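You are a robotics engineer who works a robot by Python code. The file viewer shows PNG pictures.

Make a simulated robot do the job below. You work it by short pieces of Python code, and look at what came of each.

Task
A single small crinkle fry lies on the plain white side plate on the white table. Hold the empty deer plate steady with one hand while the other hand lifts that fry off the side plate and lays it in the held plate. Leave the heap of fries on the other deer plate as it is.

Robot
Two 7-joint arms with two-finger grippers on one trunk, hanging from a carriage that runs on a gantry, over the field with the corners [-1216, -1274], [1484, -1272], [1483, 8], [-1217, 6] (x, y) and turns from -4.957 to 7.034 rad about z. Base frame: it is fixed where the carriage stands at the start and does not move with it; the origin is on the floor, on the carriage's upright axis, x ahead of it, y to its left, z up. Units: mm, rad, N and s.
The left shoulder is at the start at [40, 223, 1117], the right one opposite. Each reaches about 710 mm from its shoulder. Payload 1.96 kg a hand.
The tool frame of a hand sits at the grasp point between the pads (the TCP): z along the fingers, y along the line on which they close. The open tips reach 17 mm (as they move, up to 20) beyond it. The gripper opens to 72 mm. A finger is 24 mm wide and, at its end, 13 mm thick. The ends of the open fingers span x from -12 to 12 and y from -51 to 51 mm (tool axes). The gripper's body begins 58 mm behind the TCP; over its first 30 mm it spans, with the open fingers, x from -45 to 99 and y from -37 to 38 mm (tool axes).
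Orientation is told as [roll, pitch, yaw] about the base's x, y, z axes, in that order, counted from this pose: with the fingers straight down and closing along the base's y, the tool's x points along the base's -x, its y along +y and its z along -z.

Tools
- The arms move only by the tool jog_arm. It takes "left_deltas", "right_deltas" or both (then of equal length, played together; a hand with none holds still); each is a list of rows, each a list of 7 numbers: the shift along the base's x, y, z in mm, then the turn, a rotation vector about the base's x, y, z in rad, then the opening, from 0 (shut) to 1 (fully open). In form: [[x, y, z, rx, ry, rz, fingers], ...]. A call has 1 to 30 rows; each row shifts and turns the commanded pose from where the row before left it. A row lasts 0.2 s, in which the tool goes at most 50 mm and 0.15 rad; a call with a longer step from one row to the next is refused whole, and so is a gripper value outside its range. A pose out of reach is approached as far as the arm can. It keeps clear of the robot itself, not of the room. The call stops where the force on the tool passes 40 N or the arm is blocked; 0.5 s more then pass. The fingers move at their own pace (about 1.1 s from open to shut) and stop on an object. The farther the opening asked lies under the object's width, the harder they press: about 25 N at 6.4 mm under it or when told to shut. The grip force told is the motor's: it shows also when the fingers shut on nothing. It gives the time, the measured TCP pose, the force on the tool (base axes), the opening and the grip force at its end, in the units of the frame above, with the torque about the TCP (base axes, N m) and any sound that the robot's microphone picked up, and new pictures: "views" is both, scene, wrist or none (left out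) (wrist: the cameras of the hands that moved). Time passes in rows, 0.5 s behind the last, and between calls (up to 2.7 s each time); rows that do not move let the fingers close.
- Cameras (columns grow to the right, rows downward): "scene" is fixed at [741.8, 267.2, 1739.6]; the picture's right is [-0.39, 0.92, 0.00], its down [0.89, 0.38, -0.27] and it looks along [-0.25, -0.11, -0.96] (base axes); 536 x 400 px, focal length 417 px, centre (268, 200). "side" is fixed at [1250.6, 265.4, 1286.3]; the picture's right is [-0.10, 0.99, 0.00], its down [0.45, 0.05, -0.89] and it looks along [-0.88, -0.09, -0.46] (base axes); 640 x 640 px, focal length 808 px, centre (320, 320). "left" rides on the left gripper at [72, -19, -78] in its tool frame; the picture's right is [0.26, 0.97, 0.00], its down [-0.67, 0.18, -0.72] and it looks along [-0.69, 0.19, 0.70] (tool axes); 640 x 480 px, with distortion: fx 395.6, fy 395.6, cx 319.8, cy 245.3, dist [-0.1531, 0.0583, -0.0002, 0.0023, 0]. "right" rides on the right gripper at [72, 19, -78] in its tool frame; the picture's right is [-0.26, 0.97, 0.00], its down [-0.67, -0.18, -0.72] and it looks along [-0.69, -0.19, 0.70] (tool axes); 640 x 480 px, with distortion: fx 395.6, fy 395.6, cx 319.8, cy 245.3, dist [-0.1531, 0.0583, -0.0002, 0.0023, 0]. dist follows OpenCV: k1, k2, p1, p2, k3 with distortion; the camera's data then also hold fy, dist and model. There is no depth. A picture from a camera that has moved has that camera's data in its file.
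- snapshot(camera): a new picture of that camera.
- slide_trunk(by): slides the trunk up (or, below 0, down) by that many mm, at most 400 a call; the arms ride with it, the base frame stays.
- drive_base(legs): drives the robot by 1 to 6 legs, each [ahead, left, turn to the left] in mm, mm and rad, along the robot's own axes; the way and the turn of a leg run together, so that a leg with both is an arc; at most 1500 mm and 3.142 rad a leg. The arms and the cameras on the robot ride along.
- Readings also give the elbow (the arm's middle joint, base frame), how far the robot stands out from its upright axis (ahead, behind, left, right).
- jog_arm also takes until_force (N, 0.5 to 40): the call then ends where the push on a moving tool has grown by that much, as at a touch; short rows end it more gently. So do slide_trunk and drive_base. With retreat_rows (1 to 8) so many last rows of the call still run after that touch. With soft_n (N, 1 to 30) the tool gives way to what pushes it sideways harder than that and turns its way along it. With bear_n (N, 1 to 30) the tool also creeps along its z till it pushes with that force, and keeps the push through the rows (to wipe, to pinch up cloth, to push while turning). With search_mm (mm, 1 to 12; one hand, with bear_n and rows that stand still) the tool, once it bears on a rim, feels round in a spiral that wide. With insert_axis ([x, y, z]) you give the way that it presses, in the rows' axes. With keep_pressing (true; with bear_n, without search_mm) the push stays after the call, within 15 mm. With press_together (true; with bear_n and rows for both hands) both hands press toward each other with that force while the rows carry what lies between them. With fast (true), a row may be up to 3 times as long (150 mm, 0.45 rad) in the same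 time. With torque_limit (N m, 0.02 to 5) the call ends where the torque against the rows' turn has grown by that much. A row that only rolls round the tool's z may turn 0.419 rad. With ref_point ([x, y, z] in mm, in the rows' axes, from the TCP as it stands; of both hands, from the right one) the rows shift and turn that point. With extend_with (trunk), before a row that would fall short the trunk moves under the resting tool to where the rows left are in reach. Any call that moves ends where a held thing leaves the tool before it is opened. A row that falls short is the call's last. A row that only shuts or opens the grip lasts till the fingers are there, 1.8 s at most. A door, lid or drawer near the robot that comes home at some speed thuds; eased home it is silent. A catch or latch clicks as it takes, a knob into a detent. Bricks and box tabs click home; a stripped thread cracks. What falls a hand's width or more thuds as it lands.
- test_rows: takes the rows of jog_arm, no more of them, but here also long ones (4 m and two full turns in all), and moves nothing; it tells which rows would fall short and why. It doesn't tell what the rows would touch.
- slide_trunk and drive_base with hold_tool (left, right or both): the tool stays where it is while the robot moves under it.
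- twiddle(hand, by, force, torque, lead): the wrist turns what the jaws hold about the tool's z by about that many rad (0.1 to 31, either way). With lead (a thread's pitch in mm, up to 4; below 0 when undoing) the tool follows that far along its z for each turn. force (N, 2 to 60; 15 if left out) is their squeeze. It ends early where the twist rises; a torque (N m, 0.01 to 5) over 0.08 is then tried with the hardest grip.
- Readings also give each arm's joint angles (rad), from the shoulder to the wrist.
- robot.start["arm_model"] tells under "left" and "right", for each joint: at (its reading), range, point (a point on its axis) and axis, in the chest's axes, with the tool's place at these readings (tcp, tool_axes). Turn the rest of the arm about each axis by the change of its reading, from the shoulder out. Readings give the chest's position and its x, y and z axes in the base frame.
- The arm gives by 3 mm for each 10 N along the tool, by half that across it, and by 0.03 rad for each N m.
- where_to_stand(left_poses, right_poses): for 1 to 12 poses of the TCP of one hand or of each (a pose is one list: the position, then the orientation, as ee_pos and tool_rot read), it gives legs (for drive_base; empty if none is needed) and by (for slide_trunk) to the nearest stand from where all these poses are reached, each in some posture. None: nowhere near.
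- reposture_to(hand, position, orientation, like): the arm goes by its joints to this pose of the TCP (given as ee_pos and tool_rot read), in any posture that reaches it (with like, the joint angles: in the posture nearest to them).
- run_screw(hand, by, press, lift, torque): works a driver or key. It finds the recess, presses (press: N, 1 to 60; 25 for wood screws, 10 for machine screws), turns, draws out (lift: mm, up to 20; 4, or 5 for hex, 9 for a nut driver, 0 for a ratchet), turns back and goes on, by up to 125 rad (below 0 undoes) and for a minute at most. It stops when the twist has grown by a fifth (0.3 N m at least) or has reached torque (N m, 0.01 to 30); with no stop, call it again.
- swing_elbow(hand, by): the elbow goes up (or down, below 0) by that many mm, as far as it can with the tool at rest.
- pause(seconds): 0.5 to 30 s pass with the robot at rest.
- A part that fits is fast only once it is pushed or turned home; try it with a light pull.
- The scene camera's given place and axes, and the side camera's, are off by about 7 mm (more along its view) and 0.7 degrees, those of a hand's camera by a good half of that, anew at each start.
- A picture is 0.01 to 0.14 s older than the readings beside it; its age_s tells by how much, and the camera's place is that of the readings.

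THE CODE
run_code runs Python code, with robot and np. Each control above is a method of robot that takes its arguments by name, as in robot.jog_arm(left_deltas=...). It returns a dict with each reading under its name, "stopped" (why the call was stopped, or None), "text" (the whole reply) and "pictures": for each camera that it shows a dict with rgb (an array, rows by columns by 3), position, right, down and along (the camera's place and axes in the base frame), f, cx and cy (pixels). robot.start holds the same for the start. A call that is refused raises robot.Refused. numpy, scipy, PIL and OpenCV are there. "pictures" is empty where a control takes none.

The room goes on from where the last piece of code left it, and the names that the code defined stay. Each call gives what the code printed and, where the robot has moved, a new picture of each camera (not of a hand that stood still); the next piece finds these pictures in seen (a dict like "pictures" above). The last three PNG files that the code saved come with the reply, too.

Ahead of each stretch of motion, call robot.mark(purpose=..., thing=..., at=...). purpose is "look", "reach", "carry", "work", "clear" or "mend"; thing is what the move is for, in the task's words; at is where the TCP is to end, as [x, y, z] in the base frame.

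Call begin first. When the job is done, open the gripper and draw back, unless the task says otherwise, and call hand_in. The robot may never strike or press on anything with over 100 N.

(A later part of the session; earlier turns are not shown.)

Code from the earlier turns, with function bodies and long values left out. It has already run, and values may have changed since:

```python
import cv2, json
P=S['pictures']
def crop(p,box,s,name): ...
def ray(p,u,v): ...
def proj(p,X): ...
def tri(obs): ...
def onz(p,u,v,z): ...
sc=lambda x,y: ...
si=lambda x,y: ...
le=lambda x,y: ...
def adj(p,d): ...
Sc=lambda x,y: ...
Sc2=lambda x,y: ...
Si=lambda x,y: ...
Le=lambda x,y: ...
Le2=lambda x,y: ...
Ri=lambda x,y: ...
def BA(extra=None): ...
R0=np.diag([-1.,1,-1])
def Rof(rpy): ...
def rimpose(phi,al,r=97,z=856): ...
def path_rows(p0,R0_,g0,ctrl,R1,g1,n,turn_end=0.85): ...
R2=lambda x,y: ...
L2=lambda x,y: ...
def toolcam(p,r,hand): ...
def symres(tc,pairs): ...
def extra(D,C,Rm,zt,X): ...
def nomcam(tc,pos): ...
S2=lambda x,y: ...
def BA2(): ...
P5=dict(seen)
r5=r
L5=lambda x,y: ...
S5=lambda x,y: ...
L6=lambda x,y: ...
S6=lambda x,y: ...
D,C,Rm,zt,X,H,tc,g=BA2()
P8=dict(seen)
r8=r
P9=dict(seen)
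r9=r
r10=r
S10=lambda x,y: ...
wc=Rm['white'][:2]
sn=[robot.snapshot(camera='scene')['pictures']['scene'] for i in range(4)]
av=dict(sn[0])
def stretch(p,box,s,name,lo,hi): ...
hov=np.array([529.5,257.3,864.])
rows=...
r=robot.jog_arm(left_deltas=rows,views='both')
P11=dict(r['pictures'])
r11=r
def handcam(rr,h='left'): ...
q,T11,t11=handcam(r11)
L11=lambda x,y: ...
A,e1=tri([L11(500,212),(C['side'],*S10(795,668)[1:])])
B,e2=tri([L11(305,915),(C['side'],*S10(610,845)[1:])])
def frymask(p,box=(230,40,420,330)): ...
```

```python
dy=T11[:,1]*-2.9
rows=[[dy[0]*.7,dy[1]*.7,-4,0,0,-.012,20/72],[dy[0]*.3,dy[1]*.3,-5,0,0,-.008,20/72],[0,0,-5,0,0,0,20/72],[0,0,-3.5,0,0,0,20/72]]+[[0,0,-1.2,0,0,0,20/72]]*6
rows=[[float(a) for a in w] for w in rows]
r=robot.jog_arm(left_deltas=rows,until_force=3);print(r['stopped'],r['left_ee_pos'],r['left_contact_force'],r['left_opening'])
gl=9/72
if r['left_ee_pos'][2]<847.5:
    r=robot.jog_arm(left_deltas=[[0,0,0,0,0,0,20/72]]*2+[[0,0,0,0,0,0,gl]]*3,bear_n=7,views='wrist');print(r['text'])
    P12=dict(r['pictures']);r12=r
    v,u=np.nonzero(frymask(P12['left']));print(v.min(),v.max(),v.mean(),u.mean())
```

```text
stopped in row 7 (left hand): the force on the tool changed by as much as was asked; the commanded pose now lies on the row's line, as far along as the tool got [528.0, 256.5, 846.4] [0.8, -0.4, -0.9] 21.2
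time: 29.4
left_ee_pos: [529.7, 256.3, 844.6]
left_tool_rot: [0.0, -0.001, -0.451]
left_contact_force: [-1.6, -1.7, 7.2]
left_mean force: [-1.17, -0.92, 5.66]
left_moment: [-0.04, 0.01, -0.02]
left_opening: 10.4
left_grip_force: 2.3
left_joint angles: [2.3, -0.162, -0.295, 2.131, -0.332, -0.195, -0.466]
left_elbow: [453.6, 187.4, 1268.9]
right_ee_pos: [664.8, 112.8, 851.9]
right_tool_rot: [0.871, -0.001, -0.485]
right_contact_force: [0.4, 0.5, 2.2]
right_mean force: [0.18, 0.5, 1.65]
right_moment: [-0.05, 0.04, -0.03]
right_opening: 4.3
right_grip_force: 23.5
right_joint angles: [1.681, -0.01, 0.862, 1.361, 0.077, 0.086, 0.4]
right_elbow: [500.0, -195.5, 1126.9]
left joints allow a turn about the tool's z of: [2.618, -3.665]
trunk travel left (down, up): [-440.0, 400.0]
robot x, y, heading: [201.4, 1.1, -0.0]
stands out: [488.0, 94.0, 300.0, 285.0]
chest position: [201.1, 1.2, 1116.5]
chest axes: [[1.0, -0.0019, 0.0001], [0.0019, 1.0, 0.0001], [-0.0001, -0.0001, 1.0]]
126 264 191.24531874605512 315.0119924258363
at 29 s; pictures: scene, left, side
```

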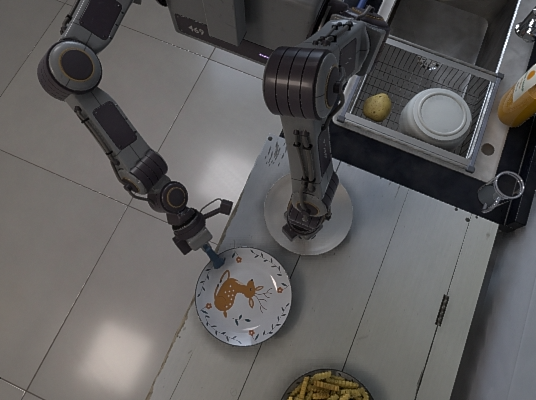

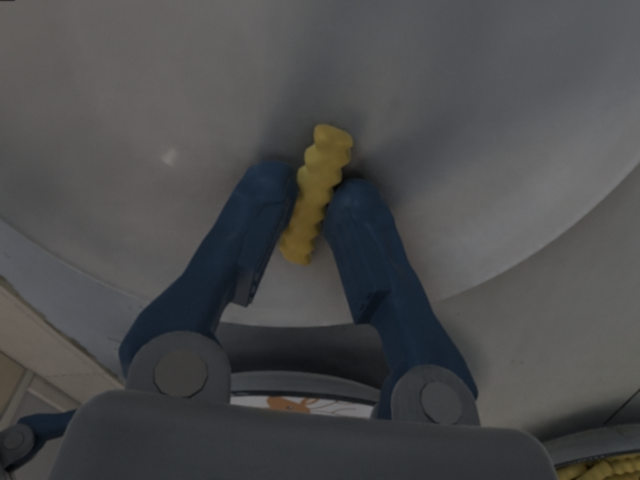

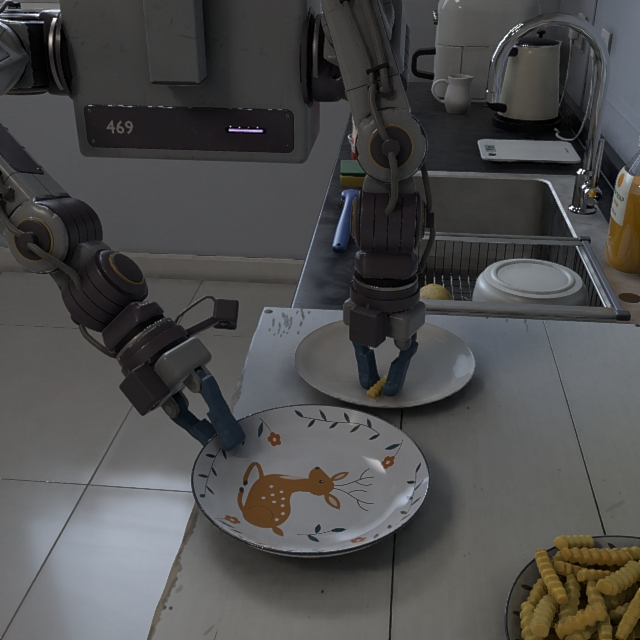

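```python
def fst(p):
    m=frymask(p)
    if m is None:return None
    v,u=np.nonzero(m);return v.min(),v.max(),v.mean().round(2),u.mean().round(2)
s0=robot.snapshot(camera='left');print(fst(s0['pictures']['left']),s0.get('left_opening'),s0.get('left_grip_force'),s0.get('time'))
robot.mark(purpose="carry",thing="small crinkle fry",at=[708.,203.,848.])
r=robot.jog_arm(left_deltas=[[0,0,3,0,0,0,gl],[0,0,6,0,0,0,gl],[0,0,5,0,0,0,gl]],views='wrist')
print(r['time'],r['stopped'],r['left_ee_pos'],r['left_contact_force'],r['left_opening'],r['left_grip_force'],fst(r['pictures']['left']))
r13=r
im=np.hstack([np.clip(p['rgb'][100:290,250:390]*1.6,0,255) for p in(P9['left'],s0['pictures']['left'],r['pictures']['left'])])
crop(dict(rgb=im),(0,0,420,190),4,'c.png')
```

```text
(np.int64(125), np.int64(264), np.float64(191.22), np.float64(315.0)) None None None
30.7 None [528.7, 255.2, 855.9] [-0.2, -0.4, 0.7] 10.4 2.6 (np.int64(125), np.int64(264), np.float64(191.03), np.float64(314.76))
at 31 s; pictures: scene, left, side, c.png
```

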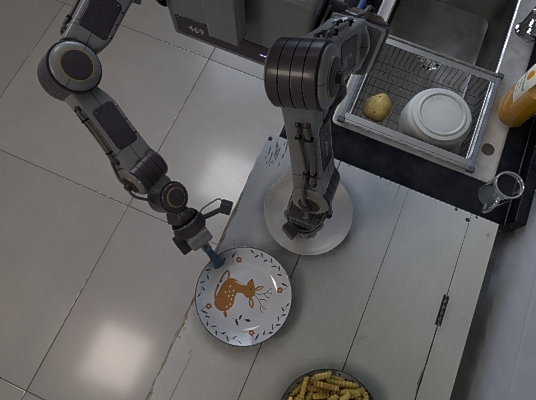

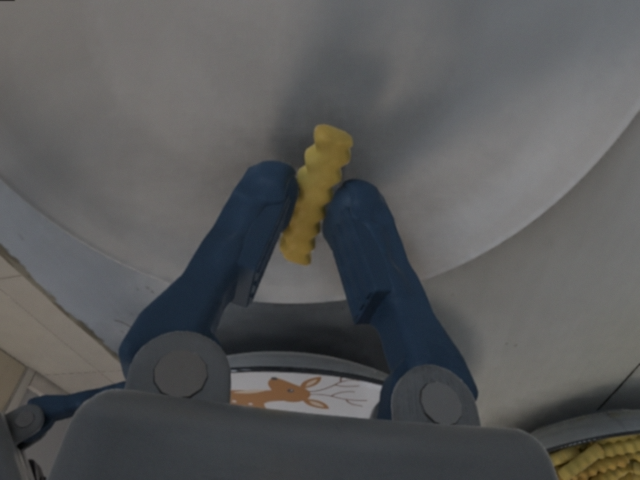

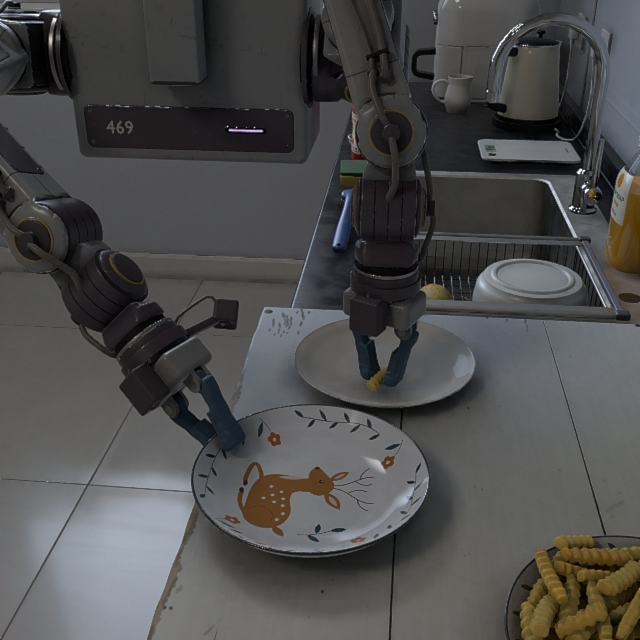

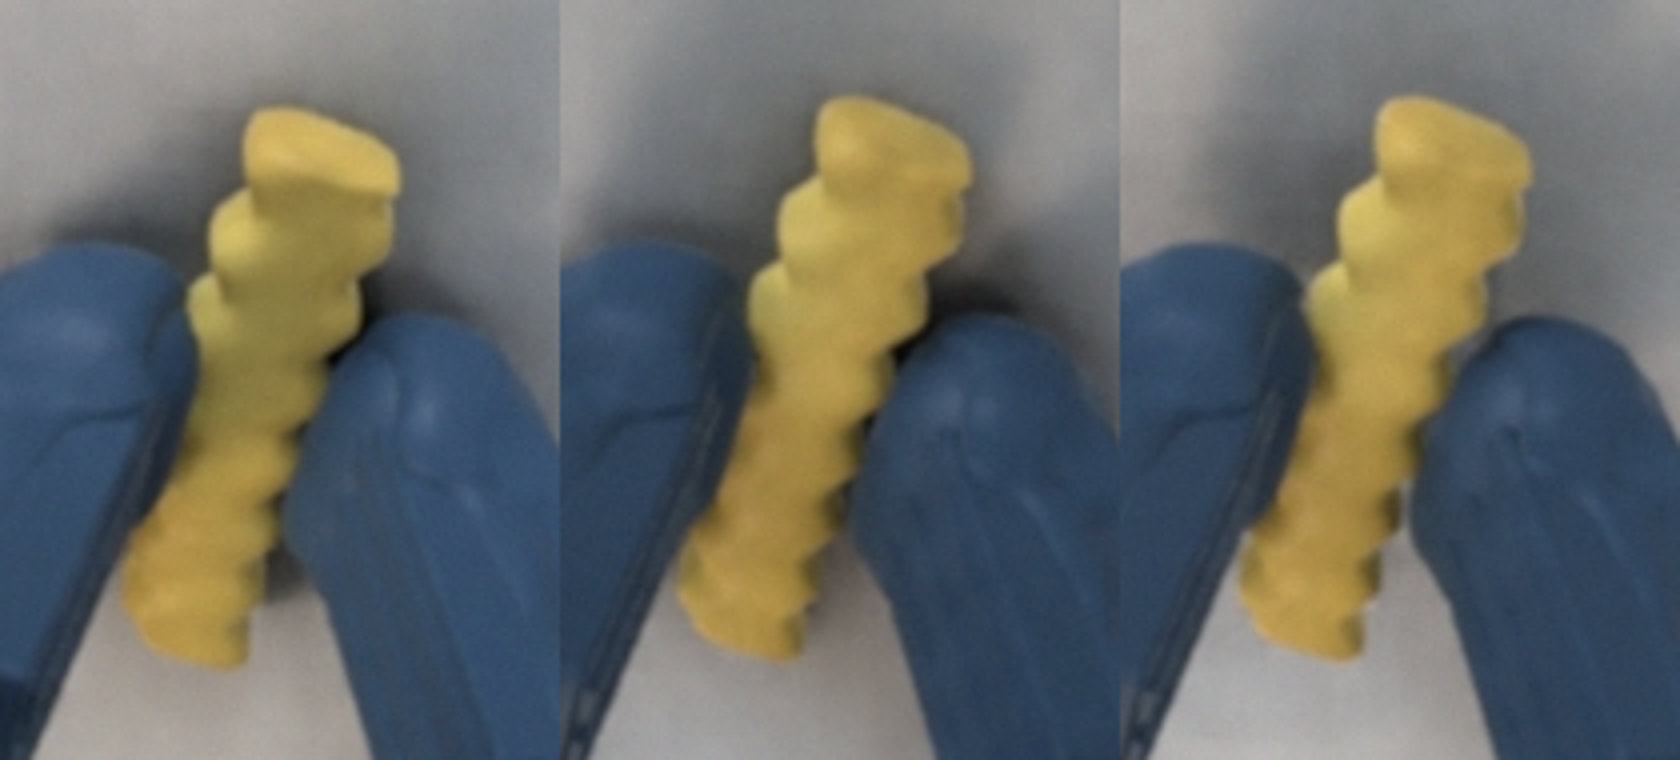

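```python
f=fst(robot.snapshot(camera='left')['pictures']['left']);print(f)
p0=np.array([529.,255.8,856.2]);tgt=np.array([708.,202.,855.])
rows=path_rows(p0,Rof([0,0,-.45]),gl,[p0+[10,-3,62],tgt+[-10,3,52],tgt],Rof([0,0,-.45]),gl,14)
print((p0+np.cumsum(np.array(rows)[:,:3],0)).round())
t=robot.test_rows(left_deltas=rows+[[0,0,-10,0,0,0,gl]]);print(t['text'])
if f and abs(f[2]-191)<1 and 'every row' in t['text']:
    r=robot.jog_arm(left_deltas=rows,views='wrist');f=fst(r['pictures']['left'])
    print(r['time'],r['stopped'],r['left_ee_pos'],r['left_opening'],r['left_grip_force'],f)
    if not r['stopped']:
        r=robot.jog_arm(left_deltas=[[0,0,-3,0,0,0,gl]]+[[0,0,-1.3,0,0,0,gl]]*6,until_force=3);print(r['text'])
```

```text
(np.int64(125), np.int64(264), np.float64(190.97), np.float64(314.76))
[[530. 256. 859.]
 [532. 255. 866.]
 [538. 253. 875.]
 [550. 249. 885.]
 [568. 244. 893.]
 [592. 237. 897.]
 [618. 229. 898.]
 [645. 221. 895.]
 [669. 214. 889.]
 [687. 208. 881.]
 [699. 205. 872.]
 [705. 203. 863.]
 [707. 202. 857.]
 [708. 202. 855.]]
every row is in reach
33.9 None [706.8, 202.7, 855.2] 10.4 2.2 (np.int64(69), np.int64(291), np.float64(160.51), np.float64(310.75))
time: 35.5
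left_ee_pos: [707.4, 201.8, 846.8]
left_tool_rot: [0.002, -0.001, -0.451]
left_contact_force: [-0.6, -0.1, 3.5]
left_moment: [-0.06, 0.04, -0.03]
left_opening: 10.4
left_grip_force: 2.3
left_joint angles: [1.95, -0.112, -0.159, 1.147, -0.269, -0.787, -0.215]
left_elbow: [491.8, 199.9, 1189.3]
right_ee_pos: [664.8, 112.7, 851.9]
right_tool_rot: [0.871, -0.001, -0.485]
right_contact_force: [0.2, 1.2, 1.4]
right_moment: [-0.04, 0.05, -0.03]
right_opening: 4.3
right_grip_force: 23.3
right_joint angles: [1.681, -0.01, 0.862, 1.361, 0.077, 0.086, 0.4]
right_elbow: [500.0, -195.5, 1126.9]
left joints allow a turn about the tool's z of: [3.84, -4.712]
trunk travel left (down, up): [-440.0, 400.0]
robot x, y, heading: [201.4, 1.1, -0.0]
stands out: [554.0, 94.0, 279.0, 285.0]
chest position: [201.1, 1.2, 1116.5]
chest axes: [[1.0, -0.0019, 0.0001], [0.0019, 1.0, 0.0001], [-0.0001, -0.0001, 1.0]]
at 36 s; pictures: scene, left, side
```

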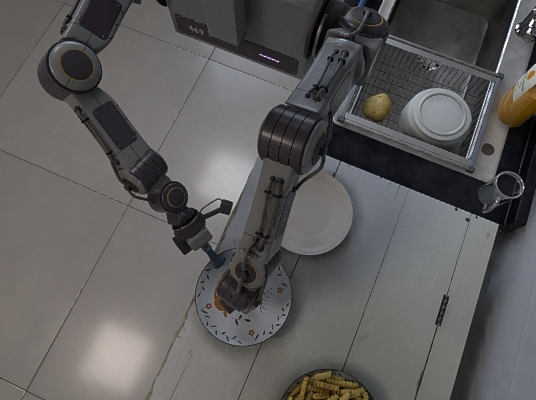

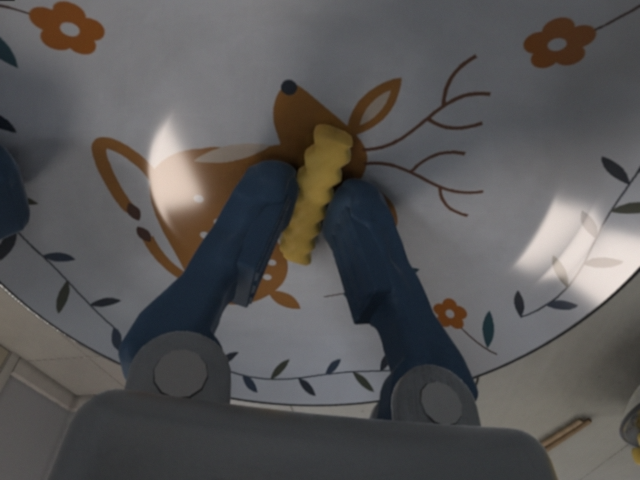

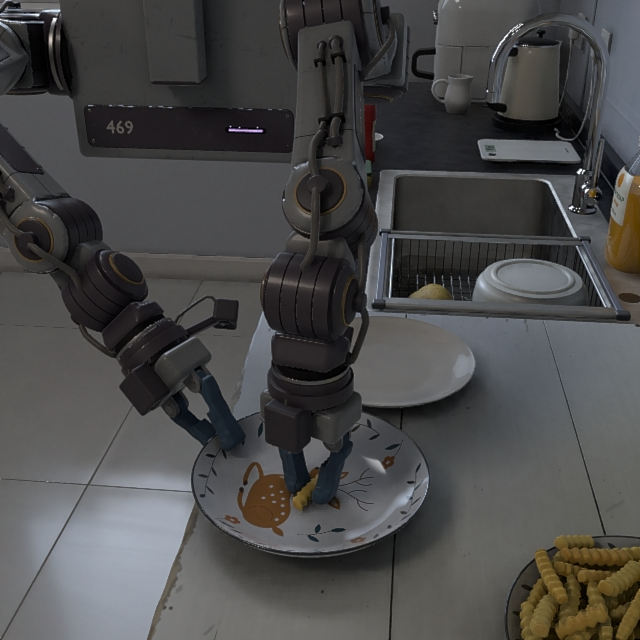

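```python
p0=np.array([707.4,202.,848.3]);end=np.array([620.,285.,990.])
robot.mark(purpose="clear",thing="small crinkle fry",at=[float(a) for a in end])
rows=[[0,0,1.2,0,0,0,22/72],[0,0,.6,0,0,0,22/72],[0,0,0,0,0,0,22/72]]+path_rows(p0,Rof([0,0,-.45]),22/72,[p0+[0,0,110],end],Rof([0,0,-.45]),1,9,turn_end=1)
t=robot.test_rows(left_deltas=rows);print(t['text'])
r=robot.jog_arm(left_deltas=rows);print(r['text'])
```

```text
every row is in reach
time: 38.5
left_ee_pos: [621.2, 285.1, 987.8]
left_tool_rot: [0.001, 0.0, -0.453]
left_contact_force: [0.2, 0.3, 0.5]
left_moment: [-0.01, 0.02, -0.03]
left_opening: 71.8
left_grip_force: 0.1
left_joint angles: [2.538, -0.073, -0.367, 1.726, -0.389, -0.822, -0.428]
left_elbow: [409.4, 212.7, 1315.1]
right_ee_pos: [664.8, 112.7, 851.9]
right_tool_rot: [0.871, -0.001, -0.485]
right_contact_force: [0.5, 0.9, 1.6]
right_moment: [-0.04, 0.05, -0.01]
right_opening: 4.3
right_grip_force: 22.9
right_joint angles: [1.681, -0.01, 0.862, 1.361, 0.077, 0.086, 0.4]
right_elbow: [501.4, -201.5, 1126.5]
left joints allow a turn about the tool's z of: [2.967, -4.189]
trunk travel left (down, up): [-440.0, 400.0]
robot x, y, heading: [201.4, 1.1, -0.0]
stands out: [488.0, 94.0, 338.0, 285.0]
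chest position: [201.1, 1.2, 1116.5]
chest axes: [[1.0, -0.0019, 0.0001], [0.0019, 1.0, 0.0001], [-0.0001, -0.0001, 1.0]]
at 38 s; pictures: scene, left, side
```

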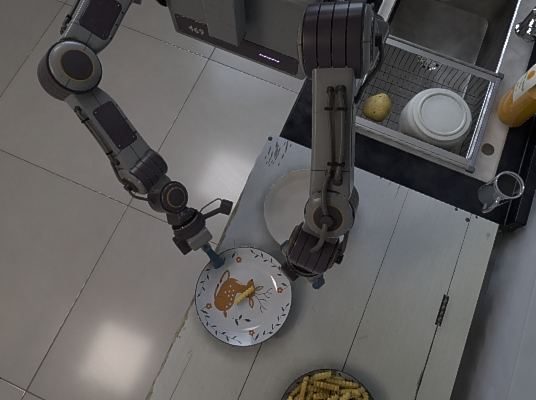

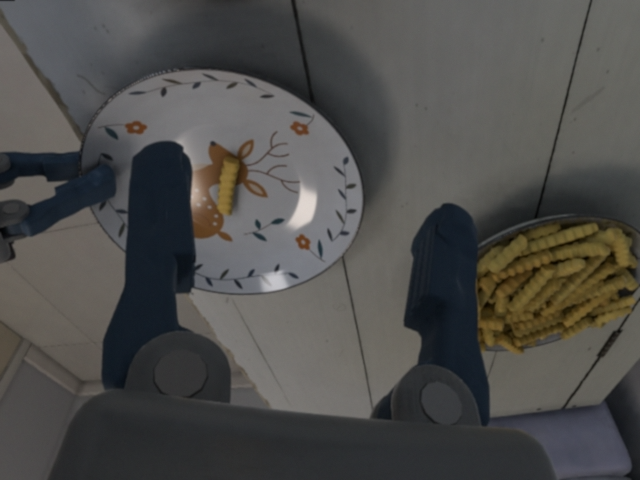

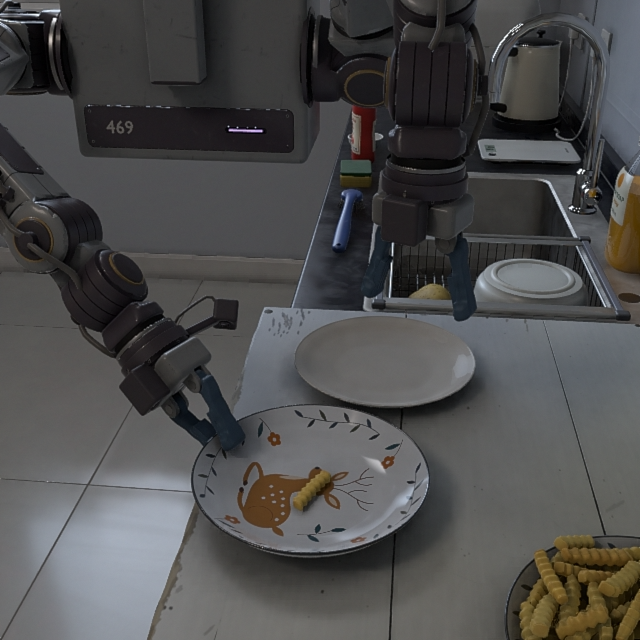

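```python
zr=(Rof(r['right_tool_rot']).as_matrix()@R0)[:,2]
st=[(0,16),(0,16),(0,16),(5,16),(12,16),(20,16),(26,20),(28,36),(25,54),(17,72),(7,72)]
rows=[[float(a) for a in -zr*d]+[0,0,0,o/72] for d,o in st]
robot.mark(purpose="clear",thing="empty deer plate",at=[float(a) for a in np.array(r['right_ee_pos'])-zr*140])
t=robot.test_rows(right_deltas=rows);print(t['text'])
r=robot.jog_arm(right_deltas=rows);print(r['text'])
a=robot.snapshot(camera='side')['pictures']['side']
crop(dict(rgb=np.hstack([P['side']['rgb'][290:,160:],a['rgb'][290:,160:]])),(0,0,960,350),2,'a.png')
```

```text
every row is in reach
time: 41.6
left_ee_pos: [621.3, 284.8, 988.0]
left_tool_rot: [0.001, 0.001, -0.453]
left_contact_force: [0.3, -0.6, -0.1]
left_moment: [0.04, -0.02, -0.01]
left_opening: 71.8
left_grip_force: 0.1
left_joint angles: [2.538, -0.075, -0.365, 1.724, -0.389, -0.826, -0.426]
left_elbow: [409.4, 212.7, 1315.1]
right_ee_pos: [613.6, 18.7, 941.4]
right_tool_rot: [0.875, 0.0, -0.484]
right_contact_force: [0.7, 0.6, -0.2]
right_moment: [0.0, -0.01, 0.01]
right_opening: 72.0
right_grip_force: 0.0
right_joint angles: [2.051, 0.396, 0.838, 1.97, 0.126, 0.148, 0.421]
right_elbow: [467.9, -305.0, 1211.6]
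right joints allow a turn about the tool's z of: [2.793, -3.84]
trunk travel left (down, up): [-440.0, 400.0]
robot x, y, heading: [201.4, 1.1, -0.0]
stands out: [467.0, 94.0, 338.0, 372.0]
chest position: [200.9, 1.0, 1116.5]
chest axes: [[1.0, -0.0019, 0.0], [0.0019, 1.0, 0.0], [0.0, 0.0, 1.0]]
at 42 s; pictures: scene, right, side, a.png
```

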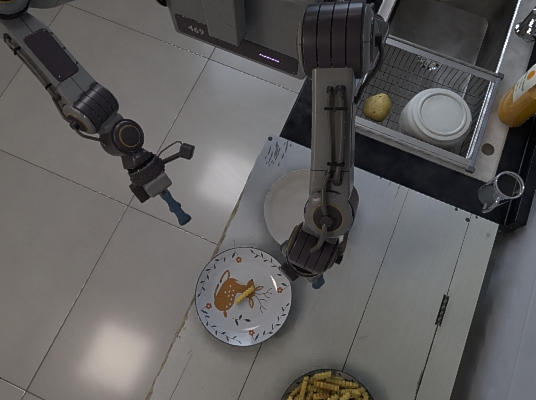

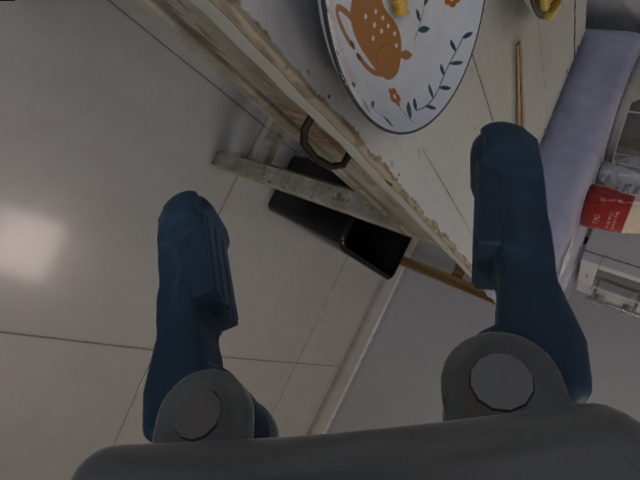

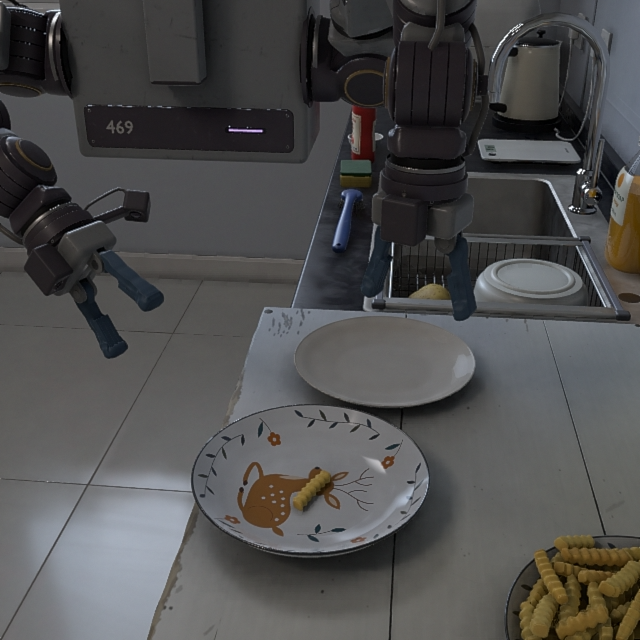

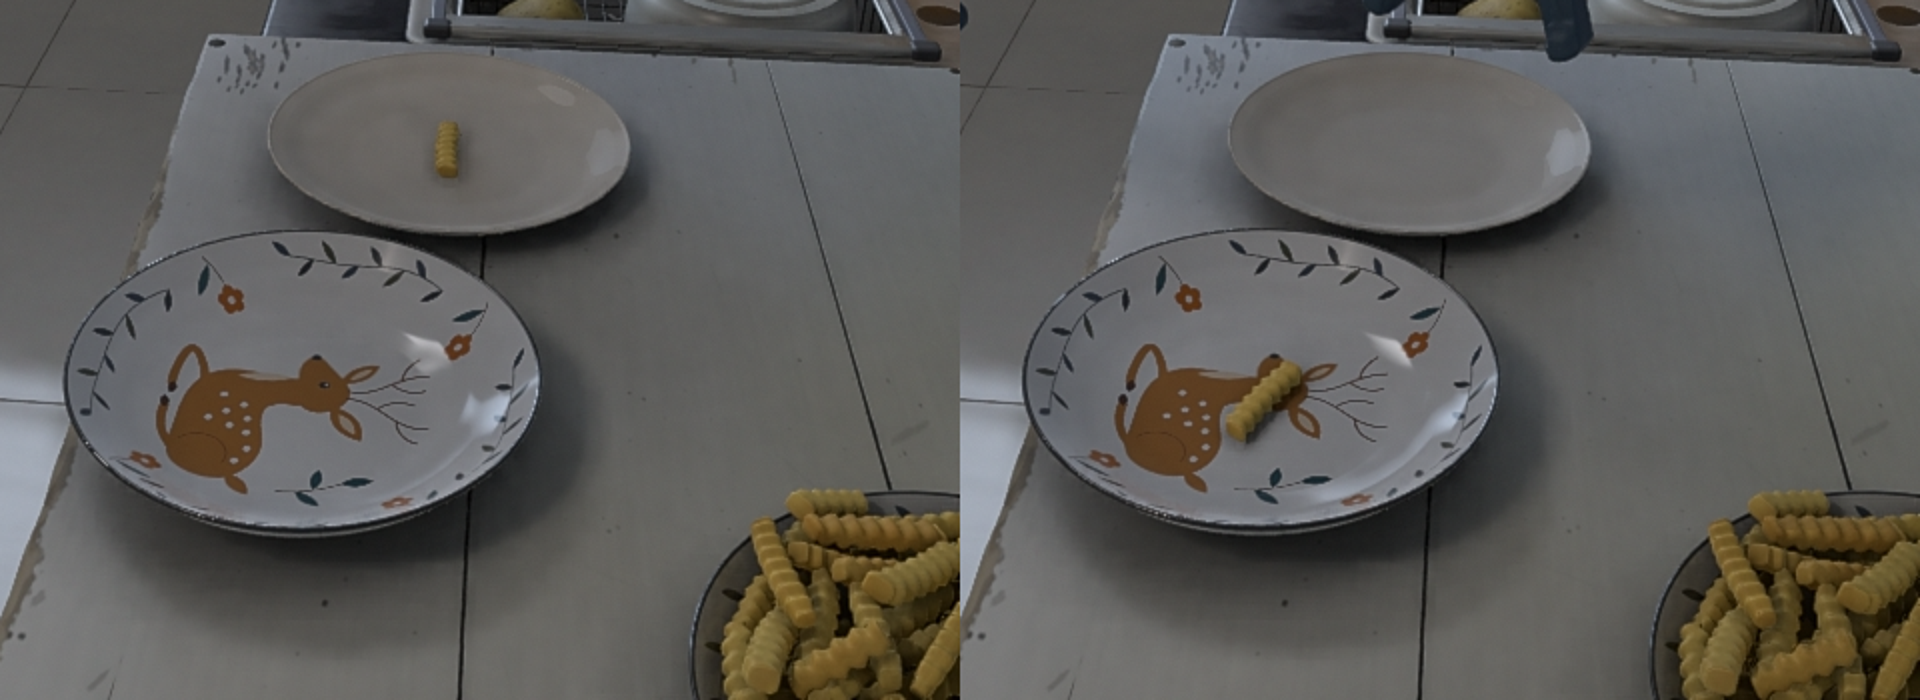

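Request:
hand_in()

```text
Handed in.
```

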